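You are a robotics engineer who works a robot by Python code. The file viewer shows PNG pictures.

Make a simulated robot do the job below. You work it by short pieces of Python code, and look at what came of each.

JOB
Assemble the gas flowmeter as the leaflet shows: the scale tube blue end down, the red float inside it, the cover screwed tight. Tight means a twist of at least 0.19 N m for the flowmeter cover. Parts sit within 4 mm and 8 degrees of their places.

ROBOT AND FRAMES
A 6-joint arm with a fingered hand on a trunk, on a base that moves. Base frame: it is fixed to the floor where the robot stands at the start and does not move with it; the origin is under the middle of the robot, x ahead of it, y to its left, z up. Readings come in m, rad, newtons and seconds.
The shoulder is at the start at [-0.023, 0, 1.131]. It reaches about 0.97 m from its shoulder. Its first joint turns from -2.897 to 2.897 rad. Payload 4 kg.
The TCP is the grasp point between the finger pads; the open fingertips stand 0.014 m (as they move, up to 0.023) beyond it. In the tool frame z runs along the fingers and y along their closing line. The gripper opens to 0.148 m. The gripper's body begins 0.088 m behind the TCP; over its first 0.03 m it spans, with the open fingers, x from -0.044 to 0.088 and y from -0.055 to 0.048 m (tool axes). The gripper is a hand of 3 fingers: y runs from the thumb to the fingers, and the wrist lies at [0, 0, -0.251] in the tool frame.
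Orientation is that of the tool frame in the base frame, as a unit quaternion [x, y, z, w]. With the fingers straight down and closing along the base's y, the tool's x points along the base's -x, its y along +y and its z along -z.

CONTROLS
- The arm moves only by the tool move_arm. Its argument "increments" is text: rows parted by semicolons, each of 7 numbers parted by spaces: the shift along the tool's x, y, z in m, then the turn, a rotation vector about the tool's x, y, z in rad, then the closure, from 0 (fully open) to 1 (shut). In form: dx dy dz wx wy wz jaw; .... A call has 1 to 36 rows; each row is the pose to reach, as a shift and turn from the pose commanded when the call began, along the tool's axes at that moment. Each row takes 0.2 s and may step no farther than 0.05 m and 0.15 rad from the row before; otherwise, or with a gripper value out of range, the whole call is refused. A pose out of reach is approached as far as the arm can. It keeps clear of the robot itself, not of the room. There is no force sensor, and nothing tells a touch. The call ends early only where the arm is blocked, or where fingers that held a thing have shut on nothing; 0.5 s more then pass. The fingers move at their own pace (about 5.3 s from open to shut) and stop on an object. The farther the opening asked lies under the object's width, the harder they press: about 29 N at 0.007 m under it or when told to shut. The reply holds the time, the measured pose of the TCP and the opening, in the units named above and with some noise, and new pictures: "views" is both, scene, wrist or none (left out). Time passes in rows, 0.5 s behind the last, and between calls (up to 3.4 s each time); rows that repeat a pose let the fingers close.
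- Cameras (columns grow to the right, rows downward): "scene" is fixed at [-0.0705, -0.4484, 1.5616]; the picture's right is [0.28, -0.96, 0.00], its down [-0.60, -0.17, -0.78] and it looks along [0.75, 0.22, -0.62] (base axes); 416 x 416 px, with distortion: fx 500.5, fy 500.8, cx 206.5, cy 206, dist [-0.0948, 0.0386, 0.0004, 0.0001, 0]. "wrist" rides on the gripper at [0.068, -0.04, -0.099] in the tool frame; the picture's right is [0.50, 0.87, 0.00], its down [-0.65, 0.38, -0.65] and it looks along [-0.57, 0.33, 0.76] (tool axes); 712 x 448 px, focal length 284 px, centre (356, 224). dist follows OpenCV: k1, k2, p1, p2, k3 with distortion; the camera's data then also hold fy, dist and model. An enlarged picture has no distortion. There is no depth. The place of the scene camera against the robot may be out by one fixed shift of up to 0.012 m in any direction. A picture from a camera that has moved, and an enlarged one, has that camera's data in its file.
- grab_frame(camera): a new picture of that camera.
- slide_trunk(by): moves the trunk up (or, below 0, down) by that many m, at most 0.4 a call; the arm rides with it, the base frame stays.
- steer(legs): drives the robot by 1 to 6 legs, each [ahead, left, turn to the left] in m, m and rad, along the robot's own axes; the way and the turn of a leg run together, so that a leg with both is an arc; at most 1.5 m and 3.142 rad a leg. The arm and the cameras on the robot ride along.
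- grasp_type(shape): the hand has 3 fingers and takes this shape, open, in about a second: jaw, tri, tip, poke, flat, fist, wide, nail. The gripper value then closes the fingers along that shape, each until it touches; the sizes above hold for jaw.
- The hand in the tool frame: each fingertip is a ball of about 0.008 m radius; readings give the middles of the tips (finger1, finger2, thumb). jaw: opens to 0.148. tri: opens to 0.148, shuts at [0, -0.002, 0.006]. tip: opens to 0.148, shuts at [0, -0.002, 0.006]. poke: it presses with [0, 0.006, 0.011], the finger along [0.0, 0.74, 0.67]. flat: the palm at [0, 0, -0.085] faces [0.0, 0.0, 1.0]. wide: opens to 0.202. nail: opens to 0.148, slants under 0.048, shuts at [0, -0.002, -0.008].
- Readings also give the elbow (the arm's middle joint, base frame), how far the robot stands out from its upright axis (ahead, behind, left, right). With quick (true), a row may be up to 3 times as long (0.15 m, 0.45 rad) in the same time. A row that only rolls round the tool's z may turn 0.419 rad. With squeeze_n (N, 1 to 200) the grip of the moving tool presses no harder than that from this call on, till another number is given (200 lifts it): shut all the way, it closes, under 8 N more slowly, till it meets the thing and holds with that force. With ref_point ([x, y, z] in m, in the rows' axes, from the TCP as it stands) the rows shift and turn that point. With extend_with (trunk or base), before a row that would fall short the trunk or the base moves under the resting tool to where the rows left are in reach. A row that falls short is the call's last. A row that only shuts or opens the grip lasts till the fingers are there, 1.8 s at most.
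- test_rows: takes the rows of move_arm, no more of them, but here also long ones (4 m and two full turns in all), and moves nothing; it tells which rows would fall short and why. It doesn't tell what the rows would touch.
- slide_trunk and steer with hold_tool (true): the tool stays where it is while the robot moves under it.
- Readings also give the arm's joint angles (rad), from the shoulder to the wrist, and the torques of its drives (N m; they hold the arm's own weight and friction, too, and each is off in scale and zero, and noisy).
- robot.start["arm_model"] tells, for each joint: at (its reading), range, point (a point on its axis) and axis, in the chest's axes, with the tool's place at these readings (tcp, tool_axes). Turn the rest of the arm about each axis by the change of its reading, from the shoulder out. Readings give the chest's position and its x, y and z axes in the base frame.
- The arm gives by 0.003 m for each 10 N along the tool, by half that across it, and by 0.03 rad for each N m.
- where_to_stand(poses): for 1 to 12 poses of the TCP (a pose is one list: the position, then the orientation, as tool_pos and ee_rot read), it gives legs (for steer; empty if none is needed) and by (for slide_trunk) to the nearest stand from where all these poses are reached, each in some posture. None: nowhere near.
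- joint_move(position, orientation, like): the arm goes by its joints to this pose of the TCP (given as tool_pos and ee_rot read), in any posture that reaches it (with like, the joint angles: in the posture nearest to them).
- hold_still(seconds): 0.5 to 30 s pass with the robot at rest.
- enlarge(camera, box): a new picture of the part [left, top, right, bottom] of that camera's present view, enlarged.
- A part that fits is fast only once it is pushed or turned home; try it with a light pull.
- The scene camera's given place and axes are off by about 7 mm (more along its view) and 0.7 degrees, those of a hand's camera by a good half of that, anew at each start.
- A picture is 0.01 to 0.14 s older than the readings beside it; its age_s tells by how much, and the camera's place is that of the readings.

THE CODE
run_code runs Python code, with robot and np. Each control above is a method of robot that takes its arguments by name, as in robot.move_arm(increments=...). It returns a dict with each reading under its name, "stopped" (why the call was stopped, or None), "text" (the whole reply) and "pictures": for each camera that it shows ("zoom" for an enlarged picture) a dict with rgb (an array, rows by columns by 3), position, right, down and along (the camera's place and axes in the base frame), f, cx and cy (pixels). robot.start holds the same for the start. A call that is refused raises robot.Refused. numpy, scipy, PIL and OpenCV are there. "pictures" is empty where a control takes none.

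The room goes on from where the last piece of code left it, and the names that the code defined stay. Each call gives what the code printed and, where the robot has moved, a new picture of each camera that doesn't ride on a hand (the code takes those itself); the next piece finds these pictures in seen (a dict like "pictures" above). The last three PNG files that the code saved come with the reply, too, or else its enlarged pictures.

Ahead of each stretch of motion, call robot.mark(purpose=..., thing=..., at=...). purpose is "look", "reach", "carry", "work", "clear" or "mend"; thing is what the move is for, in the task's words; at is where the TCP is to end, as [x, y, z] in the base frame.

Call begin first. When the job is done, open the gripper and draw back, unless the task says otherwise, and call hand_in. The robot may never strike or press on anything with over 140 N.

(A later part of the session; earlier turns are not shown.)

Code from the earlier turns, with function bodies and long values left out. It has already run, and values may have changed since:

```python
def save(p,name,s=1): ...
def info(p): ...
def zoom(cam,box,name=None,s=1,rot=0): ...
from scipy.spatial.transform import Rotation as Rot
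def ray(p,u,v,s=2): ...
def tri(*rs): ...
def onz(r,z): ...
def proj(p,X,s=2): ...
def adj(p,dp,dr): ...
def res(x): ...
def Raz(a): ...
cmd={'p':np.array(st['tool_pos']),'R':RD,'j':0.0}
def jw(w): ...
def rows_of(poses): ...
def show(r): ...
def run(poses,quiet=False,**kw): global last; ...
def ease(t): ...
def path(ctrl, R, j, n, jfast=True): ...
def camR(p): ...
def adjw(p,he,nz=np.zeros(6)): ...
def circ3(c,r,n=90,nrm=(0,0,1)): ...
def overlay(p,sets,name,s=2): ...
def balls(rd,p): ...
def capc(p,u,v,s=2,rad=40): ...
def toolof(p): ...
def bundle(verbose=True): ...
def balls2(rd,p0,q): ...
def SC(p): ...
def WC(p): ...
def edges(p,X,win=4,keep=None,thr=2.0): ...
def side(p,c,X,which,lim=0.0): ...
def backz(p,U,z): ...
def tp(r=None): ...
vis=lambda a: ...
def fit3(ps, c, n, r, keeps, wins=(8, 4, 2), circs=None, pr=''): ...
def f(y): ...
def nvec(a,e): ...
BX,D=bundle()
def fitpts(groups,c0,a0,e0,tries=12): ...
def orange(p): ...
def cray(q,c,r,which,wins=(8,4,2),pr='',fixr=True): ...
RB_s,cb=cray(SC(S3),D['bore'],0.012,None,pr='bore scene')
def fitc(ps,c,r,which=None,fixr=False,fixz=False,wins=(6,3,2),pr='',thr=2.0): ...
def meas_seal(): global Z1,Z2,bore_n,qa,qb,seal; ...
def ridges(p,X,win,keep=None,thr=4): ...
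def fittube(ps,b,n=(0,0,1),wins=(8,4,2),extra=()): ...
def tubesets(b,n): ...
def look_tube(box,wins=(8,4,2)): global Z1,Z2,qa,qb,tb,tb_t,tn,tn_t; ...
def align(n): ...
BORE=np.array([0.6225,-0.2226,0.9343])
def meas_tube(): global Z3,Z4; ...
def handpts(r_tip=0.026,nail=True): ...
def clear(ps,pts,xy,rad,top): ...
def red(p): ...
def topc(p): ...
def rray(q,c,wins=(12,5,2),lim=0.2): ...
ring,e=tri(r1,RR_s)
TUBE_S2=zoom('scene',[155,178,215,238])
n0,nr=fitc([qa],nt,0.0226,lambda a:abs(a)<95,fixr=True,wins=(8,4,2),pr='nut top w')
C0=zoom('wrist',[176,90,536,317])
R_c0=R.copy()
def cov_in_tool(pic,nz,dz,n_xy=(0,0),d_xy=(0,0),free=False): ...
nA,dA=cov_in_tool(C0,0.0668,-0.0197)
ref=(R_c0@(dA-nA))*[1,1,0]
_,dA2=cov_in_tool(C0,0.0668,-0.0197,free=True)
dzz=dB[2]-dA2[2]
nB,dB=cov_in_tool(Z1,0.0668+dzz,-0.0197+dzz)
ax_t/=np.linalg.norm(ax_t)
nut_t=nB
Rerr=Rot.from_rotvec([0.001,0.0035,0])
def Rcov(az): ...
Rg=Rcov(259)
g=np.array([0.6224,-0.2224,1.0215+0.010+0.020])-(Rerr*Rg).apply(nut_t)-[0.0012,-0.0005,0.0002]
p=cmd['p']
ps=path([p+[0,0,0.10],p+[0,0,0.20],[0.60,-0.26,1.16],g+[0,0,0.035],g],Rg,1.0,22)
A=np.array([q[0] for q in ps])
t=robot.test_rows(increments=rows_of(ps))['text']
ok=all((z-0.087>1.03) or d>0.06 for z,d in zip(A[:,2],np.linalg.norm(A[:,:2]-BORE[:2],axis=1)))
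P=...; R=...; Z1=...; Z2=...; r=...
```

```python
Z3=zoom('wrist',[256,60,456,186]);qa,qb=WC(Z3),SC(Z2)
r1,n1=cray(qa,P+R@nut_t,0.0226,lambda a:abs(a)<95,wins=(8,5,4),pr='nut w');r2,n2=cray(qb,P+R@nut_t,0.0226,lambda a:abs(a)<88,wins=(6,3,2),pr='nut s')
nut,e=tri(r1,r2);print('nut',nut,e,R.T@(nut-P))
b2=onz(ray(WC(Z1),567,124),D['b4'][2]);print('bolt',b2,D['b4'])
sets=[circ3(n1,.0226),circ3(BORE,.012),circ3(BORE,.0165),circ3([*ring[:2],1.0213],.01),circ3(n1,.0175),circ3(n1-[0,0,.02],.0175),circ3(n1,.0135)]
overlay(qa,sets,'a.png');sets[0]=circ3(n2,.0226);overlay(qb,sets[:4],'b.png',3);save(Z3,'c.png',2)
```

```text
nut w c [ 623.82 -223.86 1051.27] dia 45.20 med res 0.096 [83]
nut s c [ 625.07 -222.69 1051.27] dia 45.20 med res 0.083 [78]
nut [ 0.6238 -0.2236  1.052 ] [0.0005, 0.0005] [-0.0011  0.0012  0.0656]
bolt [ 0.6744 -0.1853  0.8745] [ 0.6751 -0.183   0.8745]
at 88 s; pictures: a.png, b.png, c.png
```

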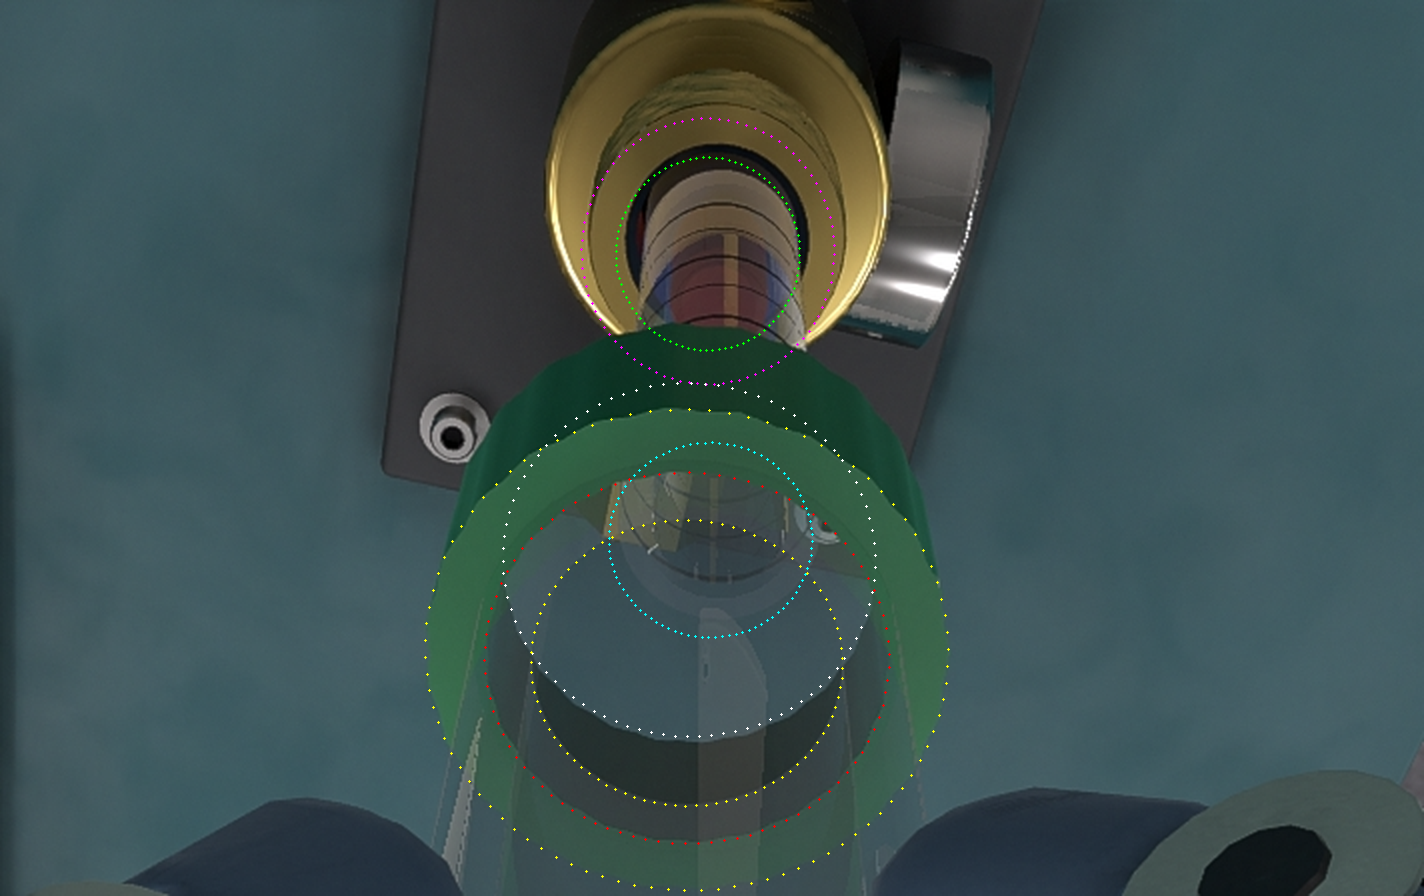

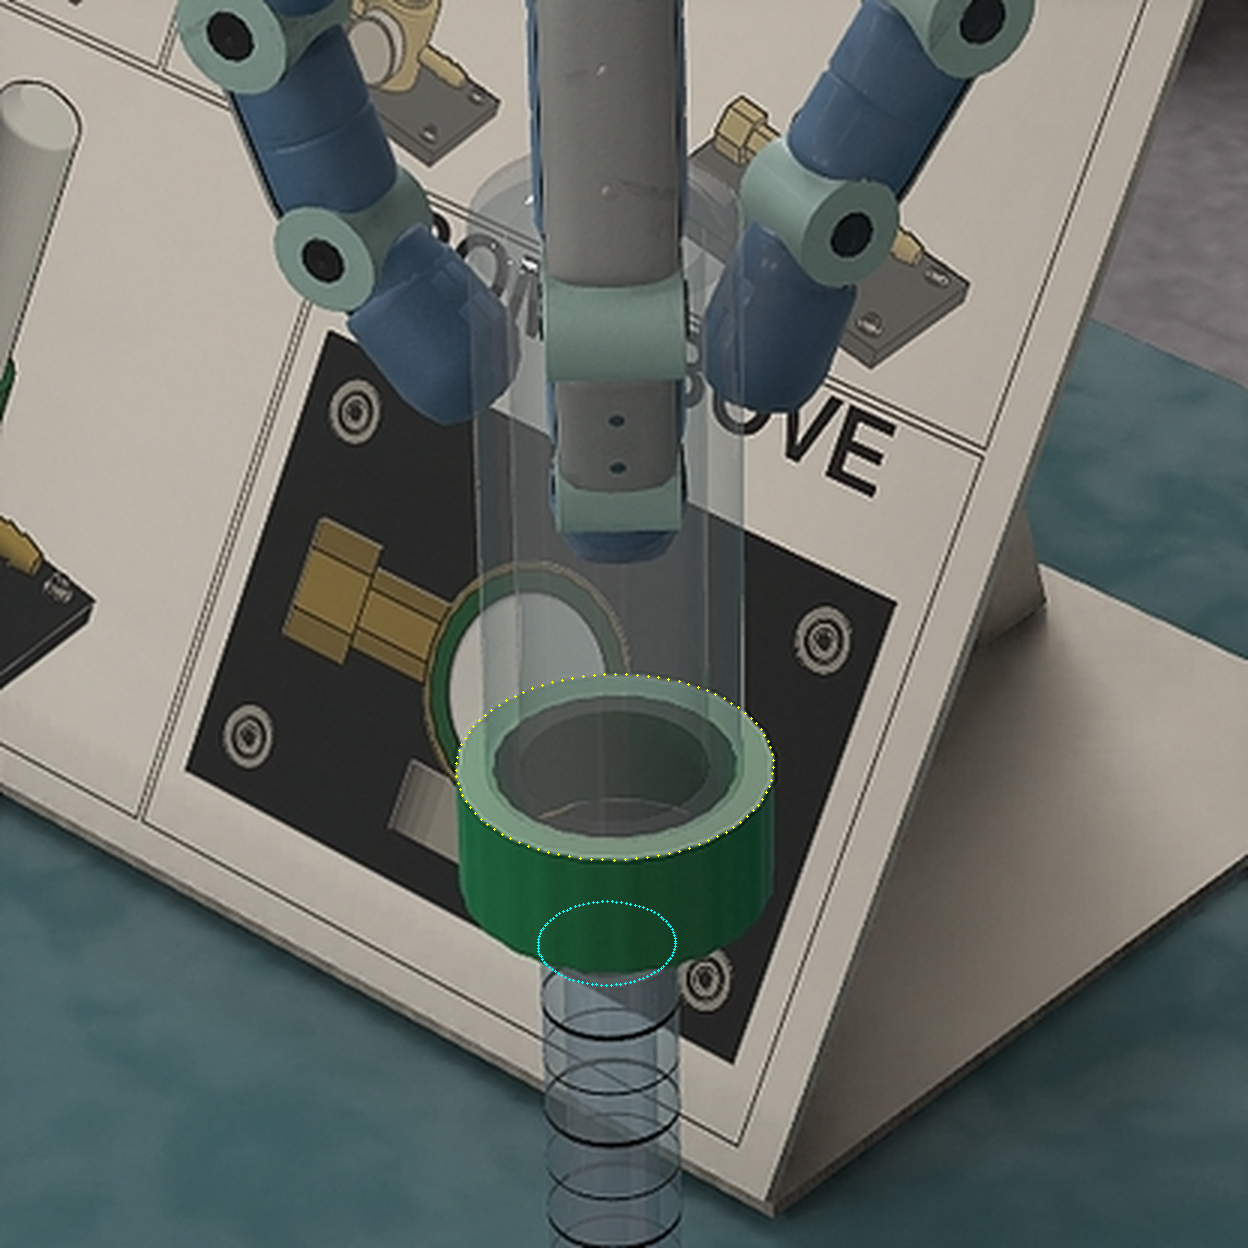

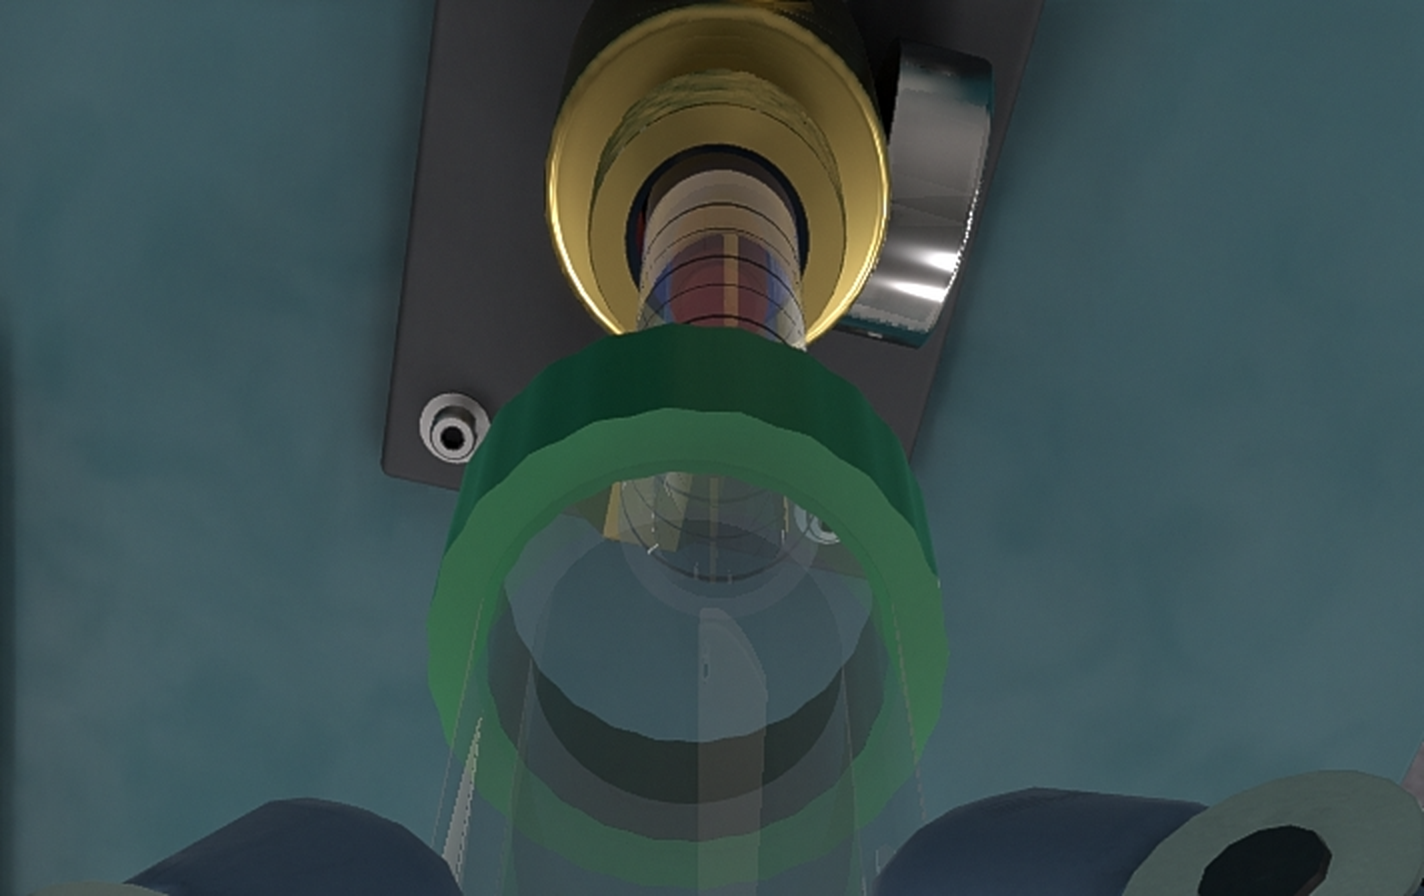

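```python
p=cmd['p'];g=p+[-0.0023,0.0,-0.0937]
ps=path([p+[-0.0023,0,-0.002],p+[-0.0026,0,-0.02],g+[0,0,0.02],g],cmd['R'],1.0,16)
ps=[(np.array([*(p[:2]+(g-p)[:2]*min(1,(i+1)/4)),a[2]]),b,j) for i,(a,b,j) in enumerate(ps)]
r=run(ps,views='wrist');P,R,V=tp(r)
Z3=zoom('wrist',[276,82,436,183],'a.png',2);Z2=zoom('scene',[150,187,220,257],'b.png',3);Z5=zoom('scene',[130,150,240,260],'c.png',3)
```

```text
stopped None
clock 92.1
tool_pos [0.6188, -0.2236, 1.0237]
ee_rot [-0.412, 0.911, -0.002, 0.003]
grip_width 0.0318
fingertips [[0.0187, 0.0108, 0.006], [-0.0209, 0.0118, 0.0052], [0.0003, -0.0225, 0.0054]]
joint angles [0.333, 0.531, 0.0, 1.414, 0.047, 1.07, -2.773]
joint torques [2.39, -23.93, -0.9, -6.02, -0.14, 0.03, -0.02]
chest position [0.0378, -0.0404, 1.134]
robot x, y, heading [0.0883, -0.0346, 0.002]
err mm [ 0.2033 -0.5448 -0.257 ] rot [ 0.0032  0.0042 -0.0058] None
tool [ 620.55 -223.51 1024.78] off cmd [ 1.96 -0.46  0.83] z axis [ 0.0068 -0.0029 -1.    ]
at 92 s; pictures: scene, a.png, b.png, c.png
```

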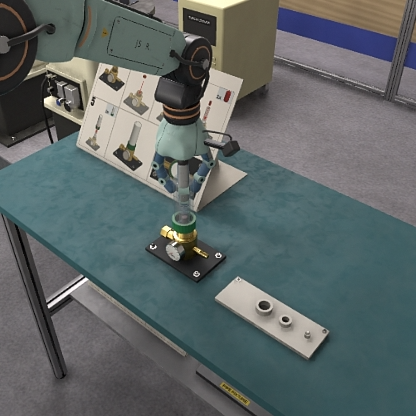

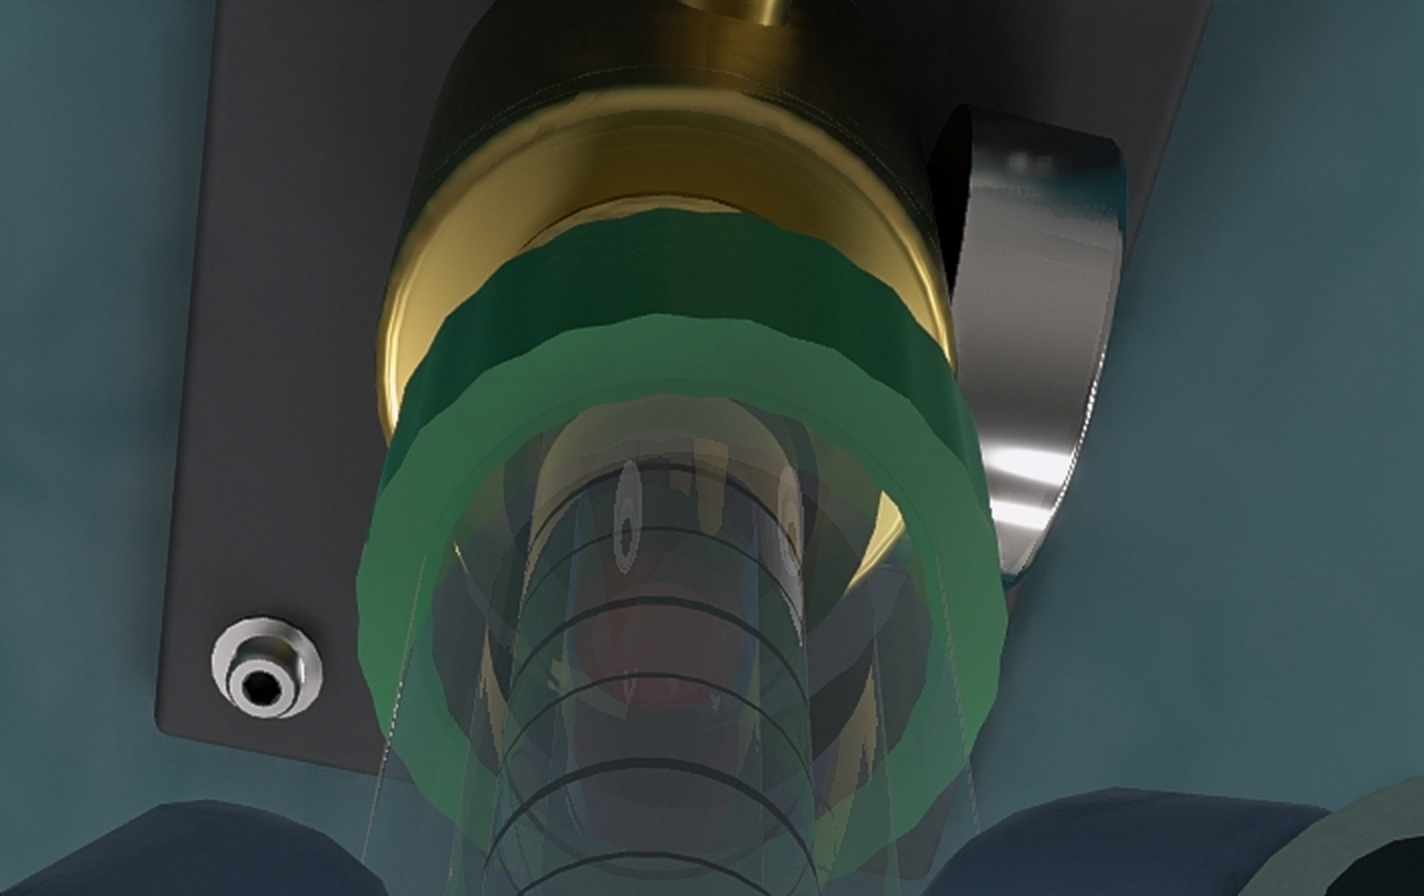

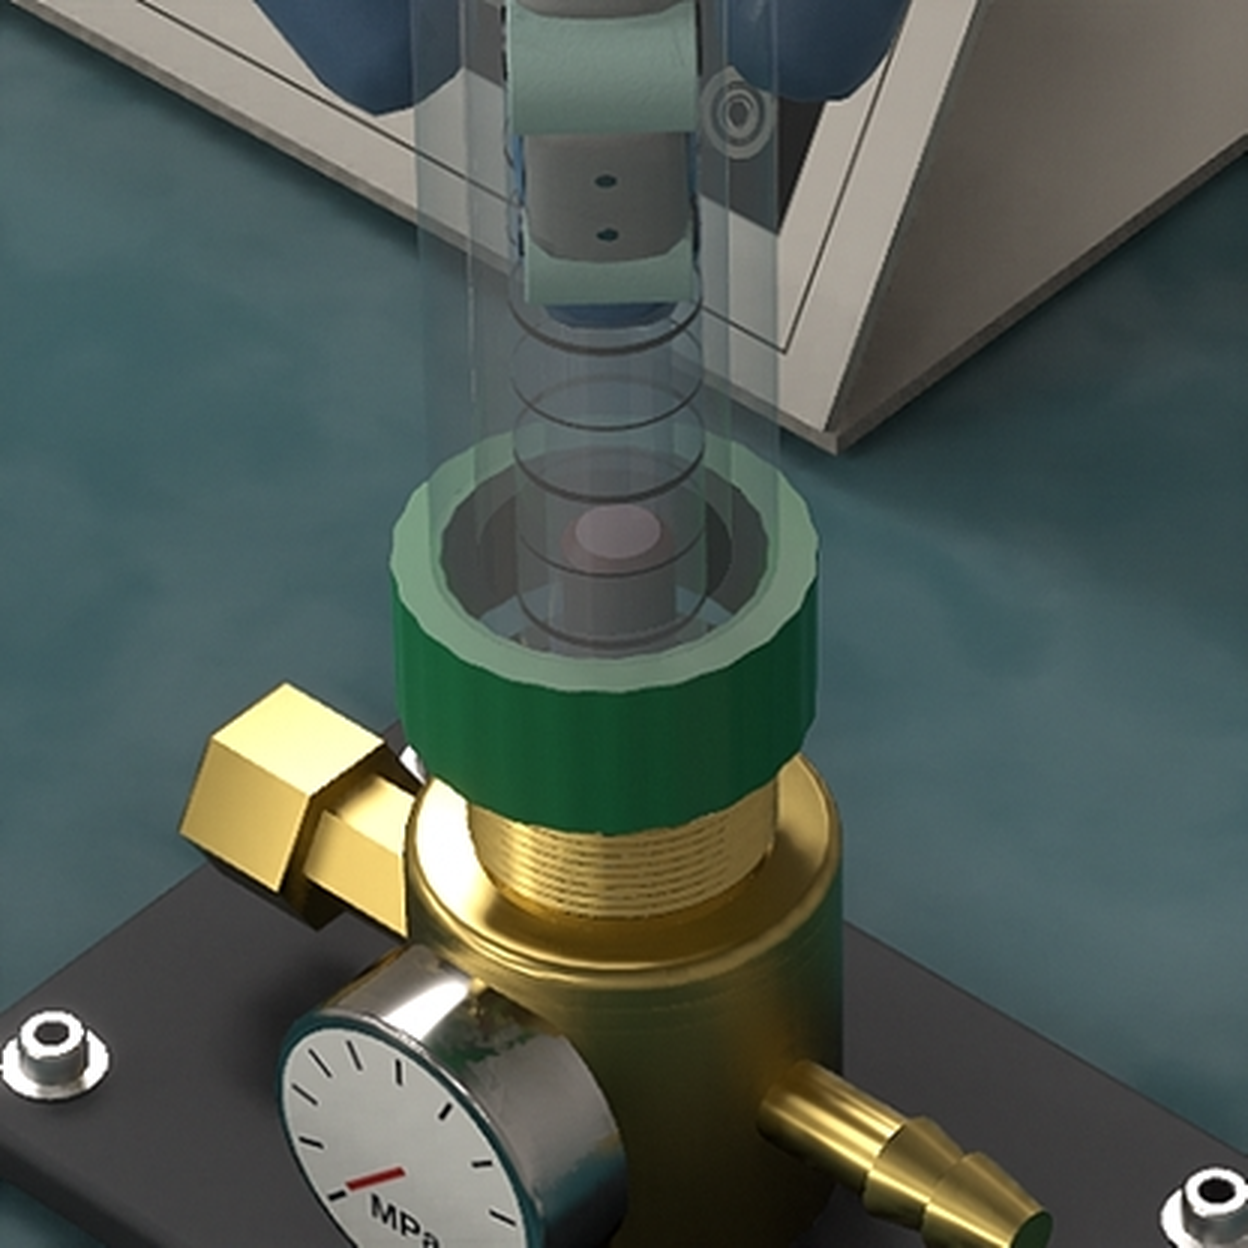

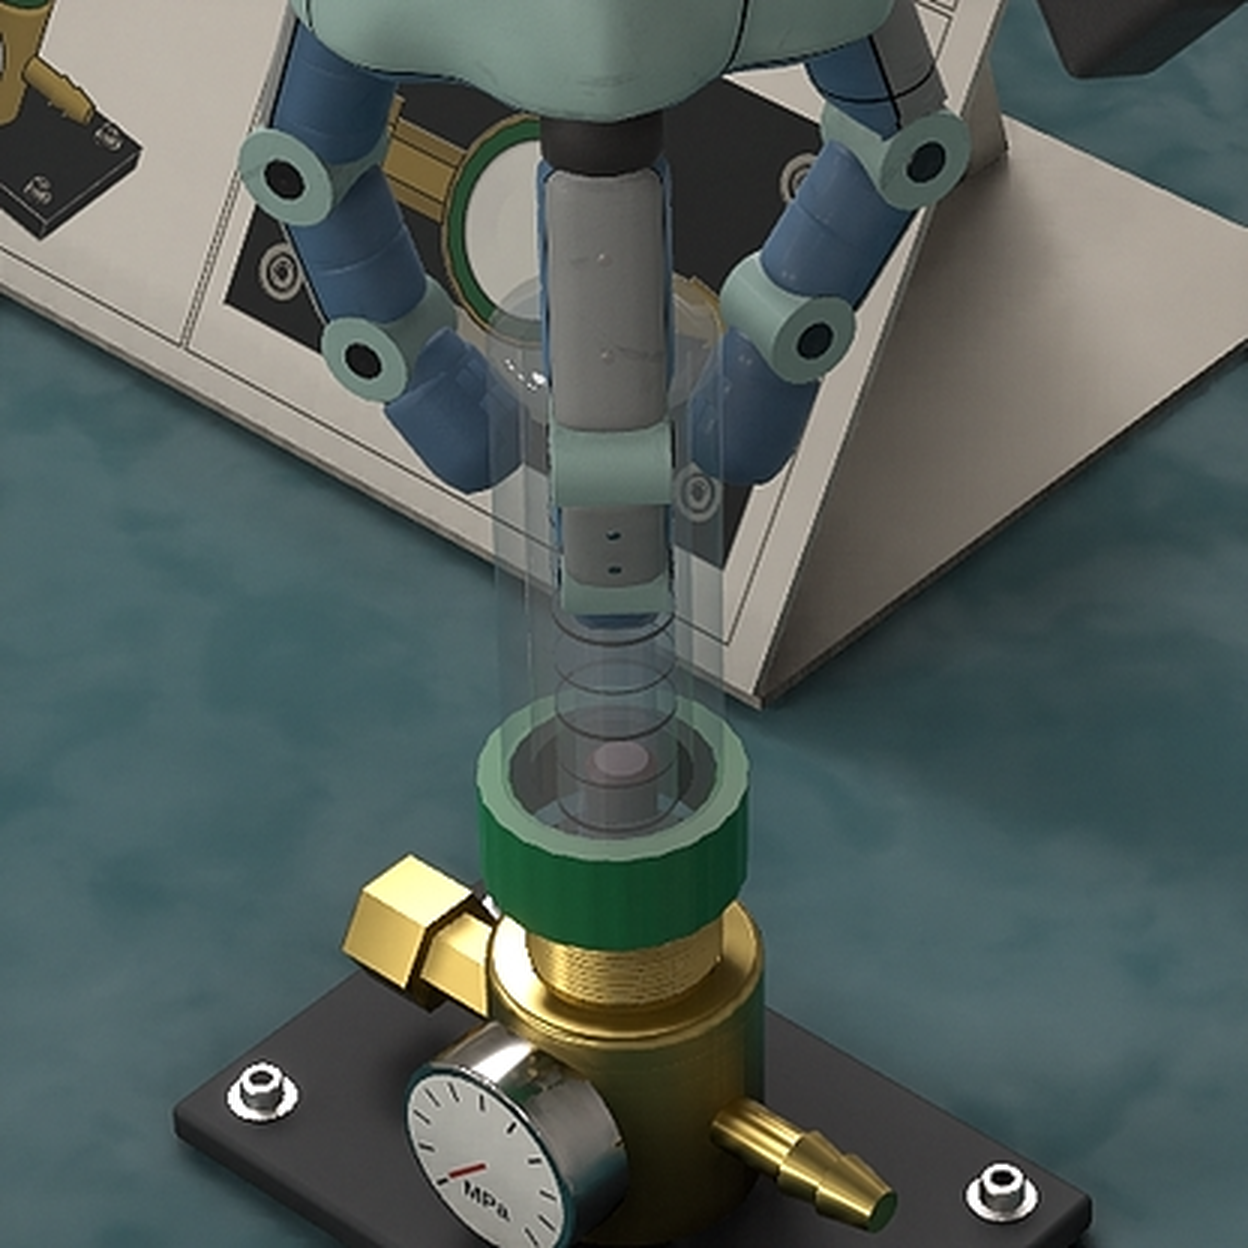

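```python
def meas_nut(Z3,Z2,P,R):
    qa,qb=WC(Z3),SC(Z2)
    r1,n1=cray(qa,P+R@nut_t,0.0226,lambda a:abs(a)<100,wins=(8,5,5),pr='nut w');r2,n2=cray(qb,P+R@nut_t,0.0226,lambda a:abs(a)<88,wins=(8,4,3),pr='nut s')
    nut,e=tri(r1,r2);print('nut',nut,e)
    return nut,r1,r2,n1,n2
nut,r1,r2,n1,n2=meas_nut(Z3,Z2,P,R)
qa,qb=WC(Z3),SC(Z2)
k1r,k1=rray(qa,onz(ray(qa,650,738),0.9716),(6,3,2));k2r,k2=rray(SC(TUBE_S2),[0.622,-0.222,0.9716],(4,2))
rg,e=tri(k1r,k2r);print('ring',rg,e,'nut-ring',(nut-rg)*1000)
b4=onz(ray(qa,261,688),D['b4'][2]);print('bolt shift',(b4-D['b4'])*1000)
# shoulder silhouette, left and right
L,Rr=onz(ray(qa,376,365),0.9165),onz(ray(qa,958,365),0.9165);print('shoulder mid',(L+Rr)/2,np.linalg.norm(L-Rr))
sh=(L+Rr)/2;print('nut-shoulder along wrist right',(nut-sh)@qa['right']*1000,'ring-shoulder',(rg-sh)@qa['right']*1000)
sr=np.cross(RB_s[1],[0,0,1.]);sr/=np.linalg.norm(sr);print('scene lateral nut-bore',(n2-cb)@sr*1000,'ring-bore',(k2-cb)@sr*1000)
M=np.array([qa['right'][:2],sr[:2]]);print('nut-bore',np.linalg.solve(M,[(n1-sh)@qa['right'],(n2-cb)@sr])*1000,'ring-bore',np.linalg.solve(M,[(k1-sh)@qa['right'],(k2-cb)@sr])*1000)
overlay(qa,[circ3(n1,.0226),circ3(k1,.0101)],'a.png')
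```

```text
nut w c [ 620.84 -222.4   958.43] dia 45.20 med res 0.086 [88]
nut s c [ 619.6  -222.04  958.43] dia 45.20 med res 0.094 [78]
nut [ 0.621  -0.2216  0.9571] [0.0001, 0.0001]
ring [ 622.34 -222.19  971.6 ] 0.023 46
ring [ 622.35 -221.87  971.6 ] 0.024 52
ring [ 0.6224 -0.222   0.9715] [0.0001, 0.0001] nut-ring [ -1.3809   0.3239 -14.3745]
bolt shift [ 0.9594 -0.8209  0.    ]
shoulder mid [ 0.6219 -0.2257  0.9165] 0.04733345317244867
nut-shoulder along wrist right 1.5370230436922472 ring-shoulder 0.06967998962040779
scene lateral nut-bore -1.2757401558776875 ring-bore -0.5606093027656788
nut-bore [-1.4051  0.8708] ring-bore [0.0512 0.6093]
at 92 s; pictures: a.png
```

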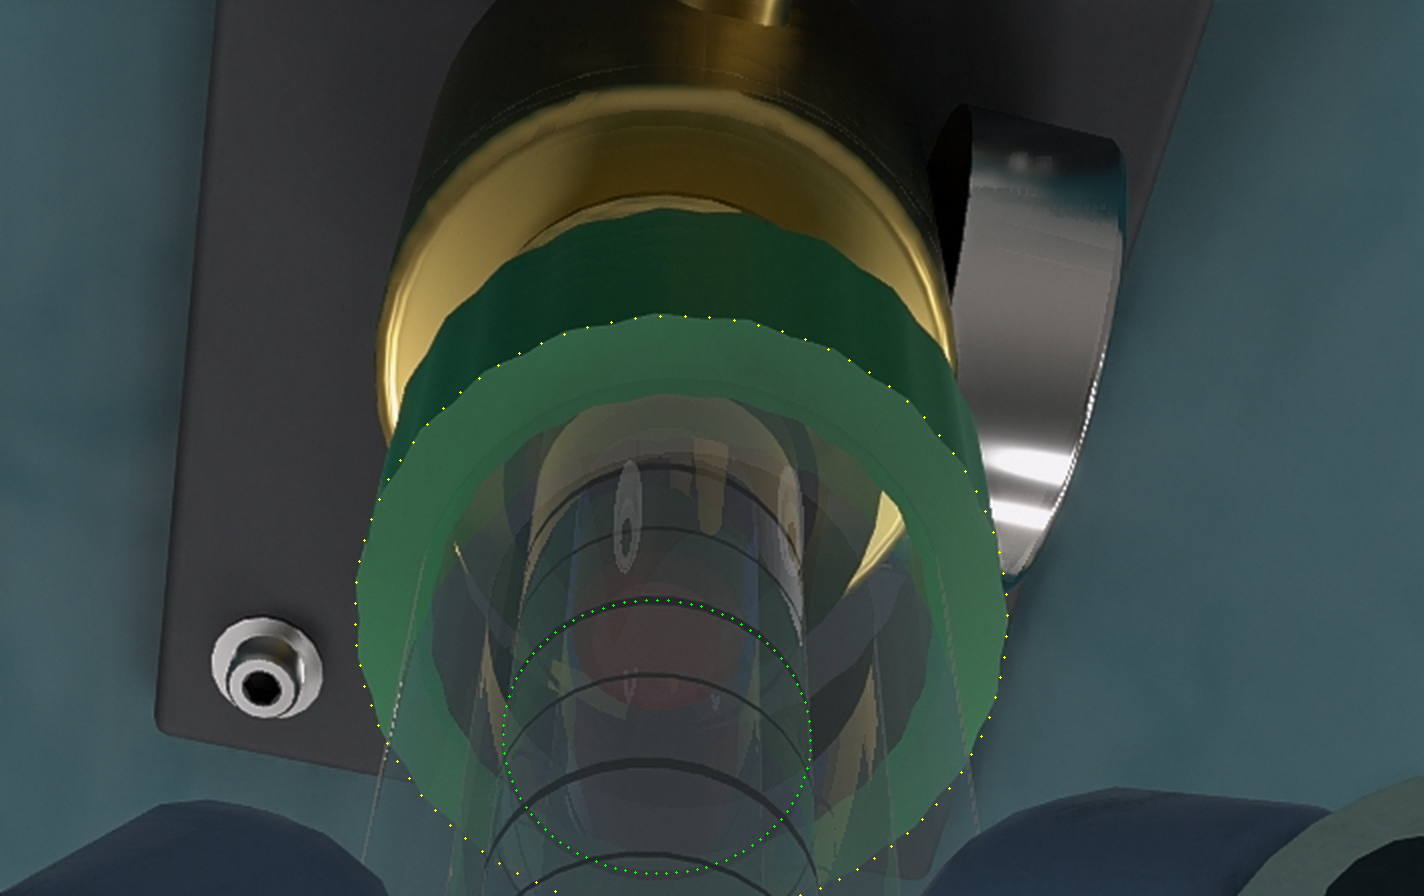

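```python
RG=rg.copy();RG_off=np.array([0.00005,0.0006,0])
def nut_off(save_=True):
    global Z3,Z2,nut
    Z3=zoom('wrist',[276,82,436,183]);Z2=zoom('scene',[150,187,220,257]);qa=WC(Z3)
    nut,r1,r2,n1,n2=meas_nut(Z3,Z2,P,R)
    k1r,k1=rray(qa,RG,(12,6,3,2))
    M=np.array([qa['right'][:2],sr[:2]]);o=np.linalg.solve(M,[(n1-k1+RG_off)@qa['right'],(n2-cb)@sr])
    # height from the scene ray at that place
    xy=BORE[:2]+o;t=((xy-r2[0][:2])@r2[1][:2])/(r2[1][:2]@r2[1][:2]);z=(r2[0]+t*r2[1])[2]
    print('nut-bore mm',o*1000,'nut bottom over rim mm %.2f'%((z-0.02-BORE[2])*1000))
    if save_: overlay(qa,[circ3(n1,.0226),circ3(k1,.0101)],'a.png');overlay(SC(Z2),[circ3(n2,.0226)],'b.png',3)
    return o,z
g=cmd['p']+[0.0013,-0.0008,-0.0015]
r=run([(g,cmd['R'],1.0)]*2,views='wrist');P,R,V=tp(r);o,z=nut_off()
```

```text
stopped None
clock 92.5
tool_pos [0.6217, -0.2238, 1.0229]
ee_rot [-0.412, 0.911, -0.002, 0.002]
grip_width 0.0318
fingertips [[0.0187, 0.0108, 0.006], [-0.0209, 0.0118, 0.0052], [0.0003, -0.0225, 0.0054]]
joint angles [0.333, 0.536, 0.0, 1.408, 0.047, 1.07, -2.773]
joint torques [3.04, -23.68, -1.0, -6.62, -0.13, 0.14, -0.08]
chest position [0.0377, -0.0404, 1.134]
robot x, y, heading [0.0883, -0.0346, 0.002]
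err mm [1.8033 0.0552 0.443 ] rot [ 0.0023  0.006  -0.0058] None
tool [ 620.65 -225.59 1021.93] off cmd [ 0.76 -1.73 -0.52] z axis [ 0.0046 -0.0044 -1.    ]
nut w c [ 620.81 -224.59  955.57] dia 45.20 med res 0.101 [88]
nut s c [ 622.26 -221.79  955.57] dia 45.20 med res 0.097 [78]
nut [ 0.621  -0.2233  0.956 ] [0.0013, 0.0013]
ring [ 622.43 -219.83  971.49] 0.075 40
nut-bore mm [-0.6608  0.4804] nut bottom over rim mm 1.70
at 93 s; pictures: scene, a.png, b.png
```

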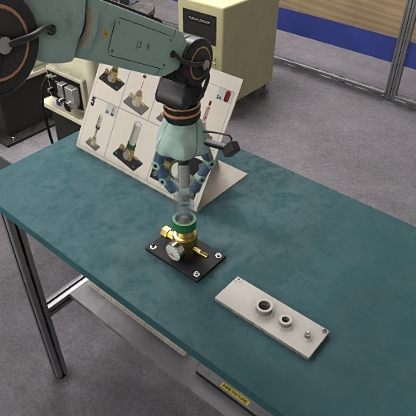

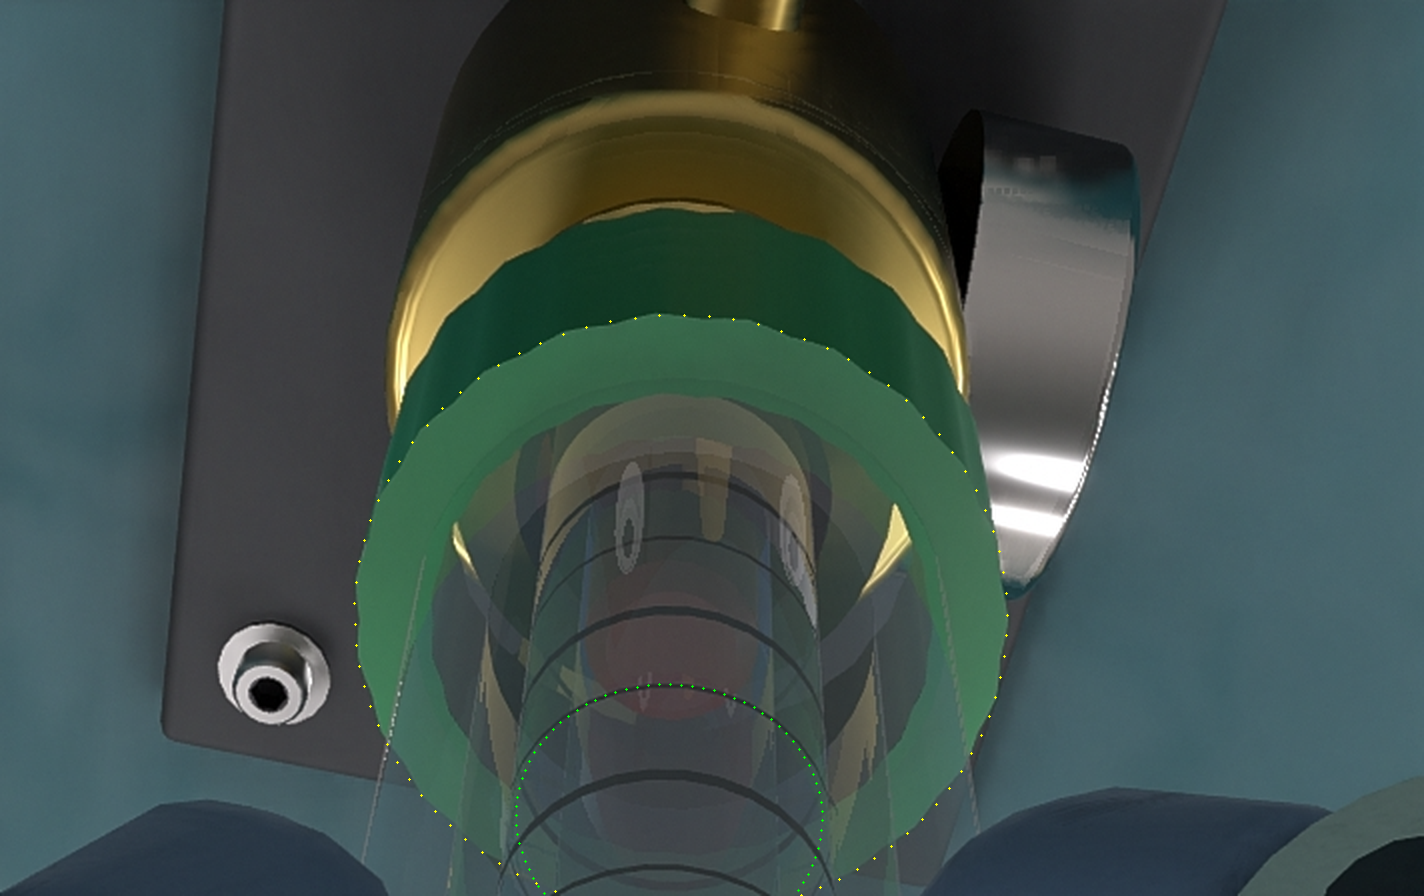

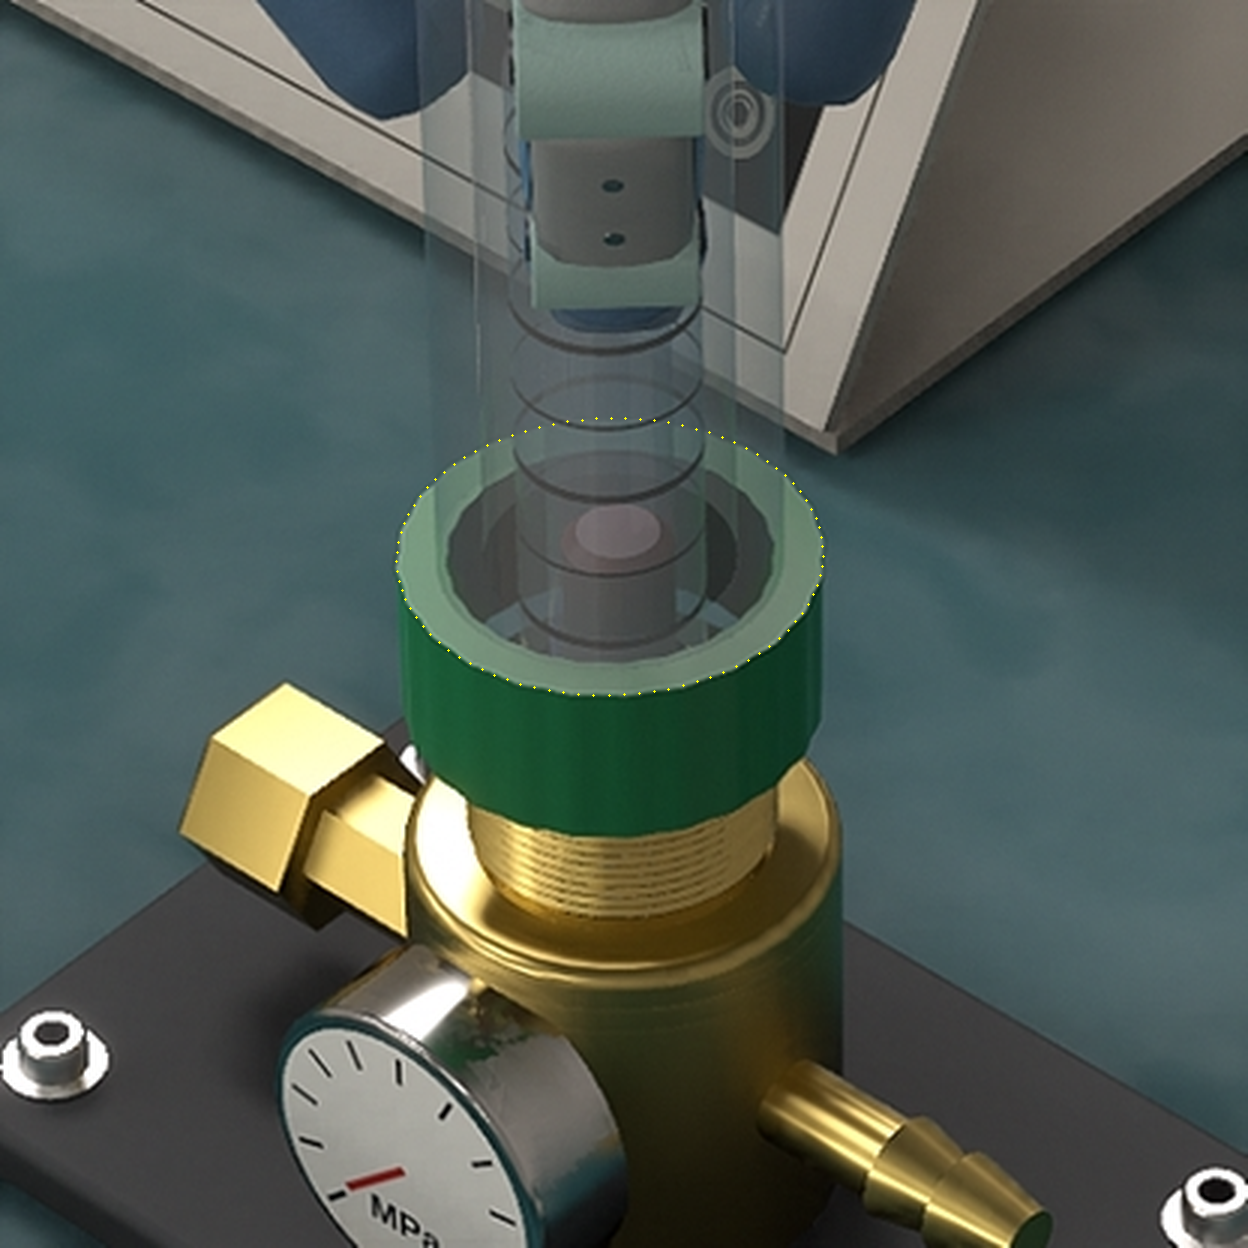

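```python
P,R,V=tp();o,z=nut_off(False)
p=cmd['p'];d=np.r_[-0.8*o,0]
r=run([(p+d-[0,0,k],cmd['R'],1.0) for k in(0.0008,0.002,0.0035,0.005,0.0065,0.0065)],views='wrist');P,R,V=tp(r);o,z=nut_off()
```

```text
tool [ 620.65 -225.59 1021.93] off cmd [ 0.76 -1.73 -0.52] z axis [ 0.0046 -0.0044 -1.    ]
nut w c [ 620.81 -224.59  955.57] dia 45.20 med res 0.100 [88]
nut s c [ 622.26 -221.79  955.57] dia 45.20 med res 0.088 [78]
nut [ 0.621  -0.2233  0.956 ] [0.0013, 0.0013]
ring [ 622.42 -219.83  971.49] 0.076 40
nut-bore mm [-0.652   0.4763] nut bottom over rim mm 1.70
stopped None
clock 93.8
tool_pos [0.6231, -0.2257, 1.0166]
ee_rot [-0.411, 0.911, -0.003, 0.003]
grip_width 0.0318
fingertips [[0.0187, 0.0108, 0.006], [-0.0209, 0.0118, 0.0052], [0.0003, -0.0225, 0.0054]]
joint angles [0.335, 0.546, 0.0, 1.408, 0.049, 1.059, -2.775]
joint torques [2.25, -23.2, -0.73, -6.05, -0.16, -0.02, -0.03]
chest position [0.0376, -0.0404, 1.134]
robot x, y, heading [0.0883, -0.0346, 0.002]
err mm [ 2.6817 -1.4638  0.643 ] rot [ 0.0014  0.0033 -0.0076] None
tool [ 621.76 -224.51 1016.9 ] off cmd [ 1.34 -0.27  0.95] z axis [ 0.0066 -0.0026 -1.    ]
nut w c [ 621.84 -223.21  950.55] dia 45.20 med res 0.097 [88]
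nut s c [ 622.71 -223.45  950.55] dia 45.20 med res 0.098 [78]
nut [ 0.6217 -0.2237  0.9515] [0.0001, 0.0001]
ring [ 621.02 -221.63  971.49] 0.013 50
nut-bore mm [ 0.8351 -0.8309] nut bottom over rim mm -4.27
at 94 s; pictures: scene, a.png, b.png
```

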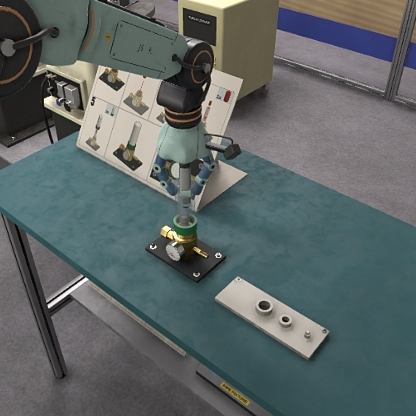

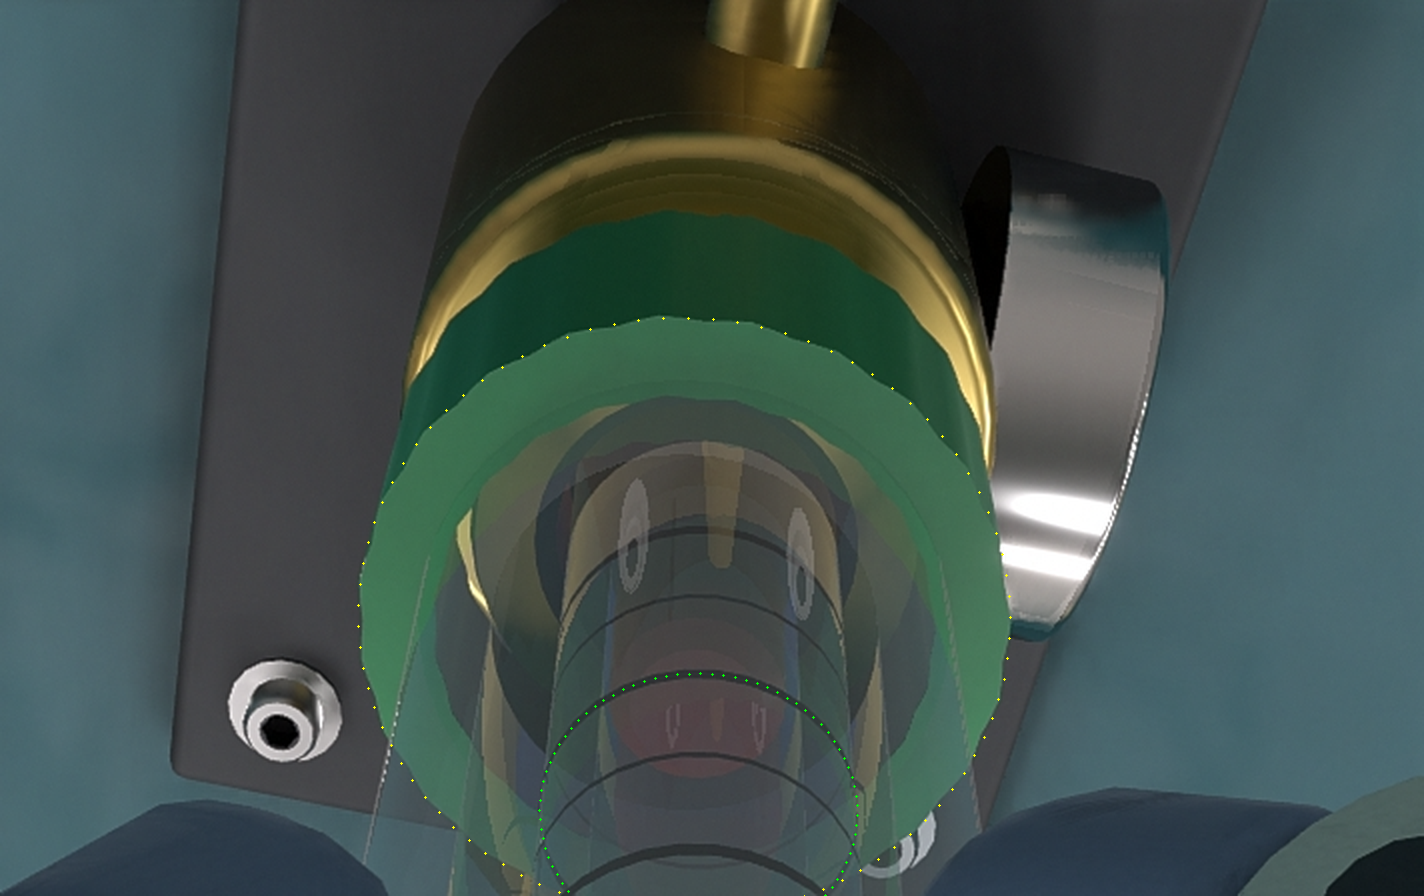

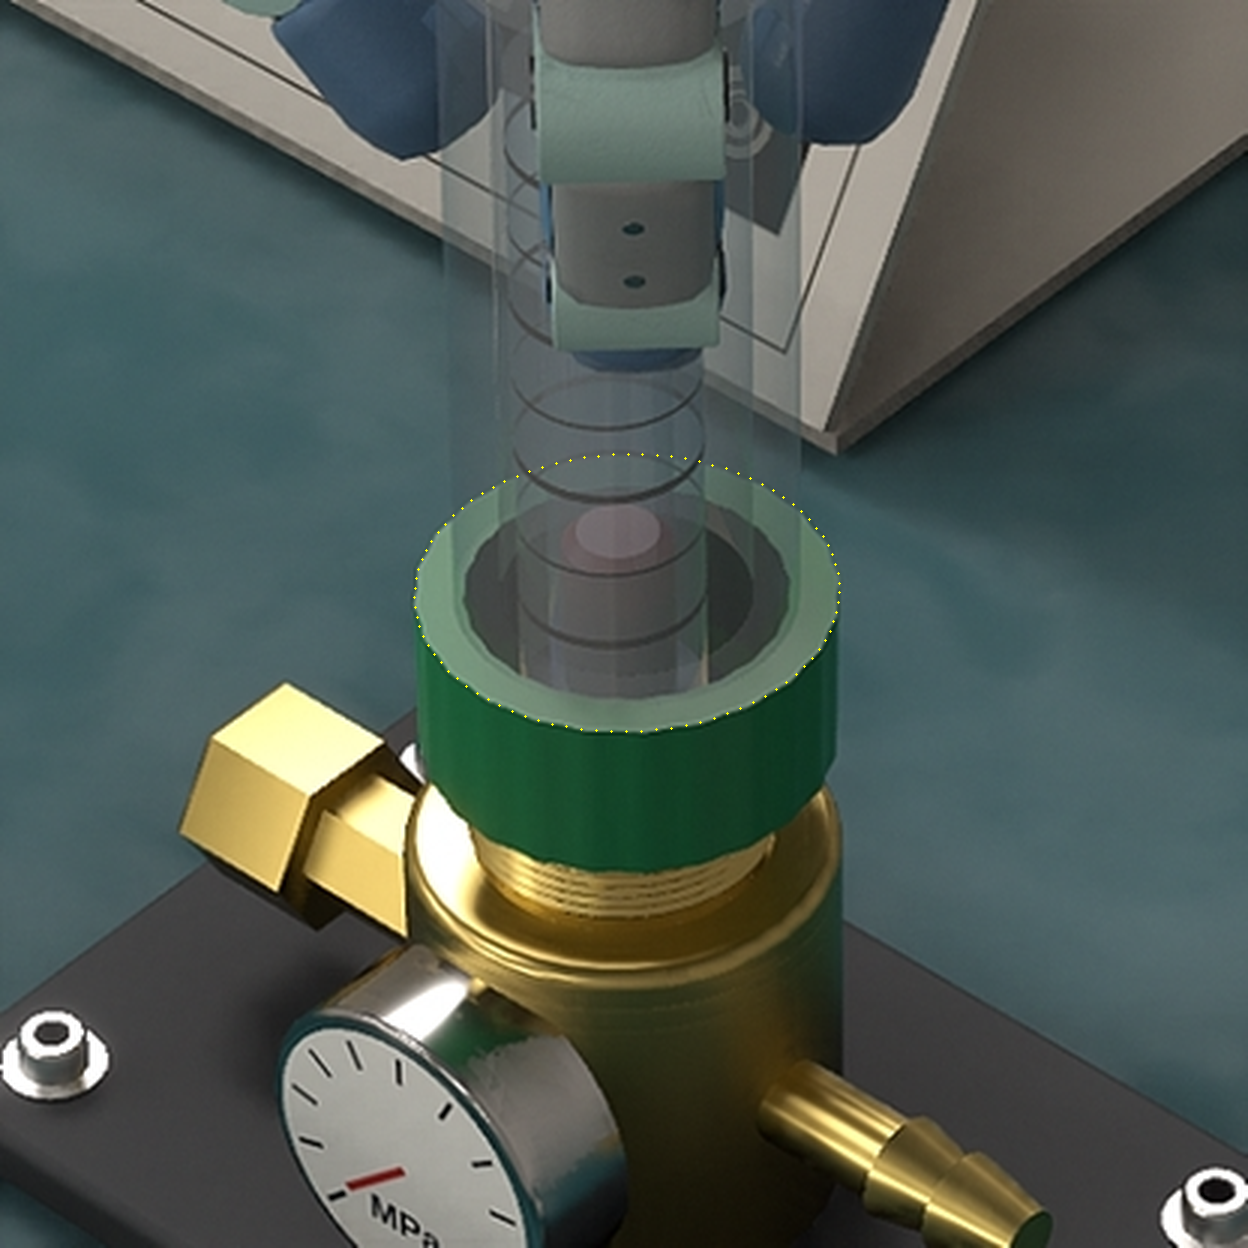

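```python
d=np.array([-0.0005,0.0005,0])
for i in range(4):
    p=cmd['p']+d*(i==0)
    r=run([(p-[0,0,k],cmd['R'],1.0) for k in(0.0015,0.003,0.004)],quiet=True);print(r['joint torques'],r['tool_pos'])
    if r['joint torques'][1]>-21.8 or r['stopped']:break
P,R,V=tp();o,z=nut_off()
```

```text
err mm [ 3.0817 -1.9638  0.543 ] rot [ 0.0014  0.0033 -0.0076] None
[3.07, -23.6, -0.82, -6.37, -0.07, 0.06, -0.1] [0.623, -0.2257, 1.0125]
err mm [ 1.4817 -0.1638  1.243 ] rot [ 0.0014  0.0033 -0.0076] None
[2.96, -22.6, -0.86, -6.26, -0.4, -0.15, -0.02] [0.6214, -0.2239, 1.0092]
err mm [ 1.4817 -0.2638  5.243 ] rot [-0.0005  0.0025 -0.0076] None
[2.61, -17.76, -0.85, -3.47, -0.23, 0.19, -0.05] [0.6214, -0.224, 1.0092]
tool [ 621.05 -223.53 1008.49] off cmd [1.13 0.21 4.53] z axis [ 0.007  -0.0041 -1.    ]
nut w c [ 620.98 -222.18  942.13] dia 45.20 med res 0.093 [88]
nut s c [ 623.05 -222.19  942.13] dia 45.20 med res 0.081 [78]
nut [ 0.6208 -0.2231  0.9442] [0.0001, 0.0001]
ring [ 620.69 -221.75  971.49] 0.014 50
nut-bore mm [0.2066 0.0973] nut bottom over rim mm -11.79
at 96 s; pictures: scene, a.png, b.png
```

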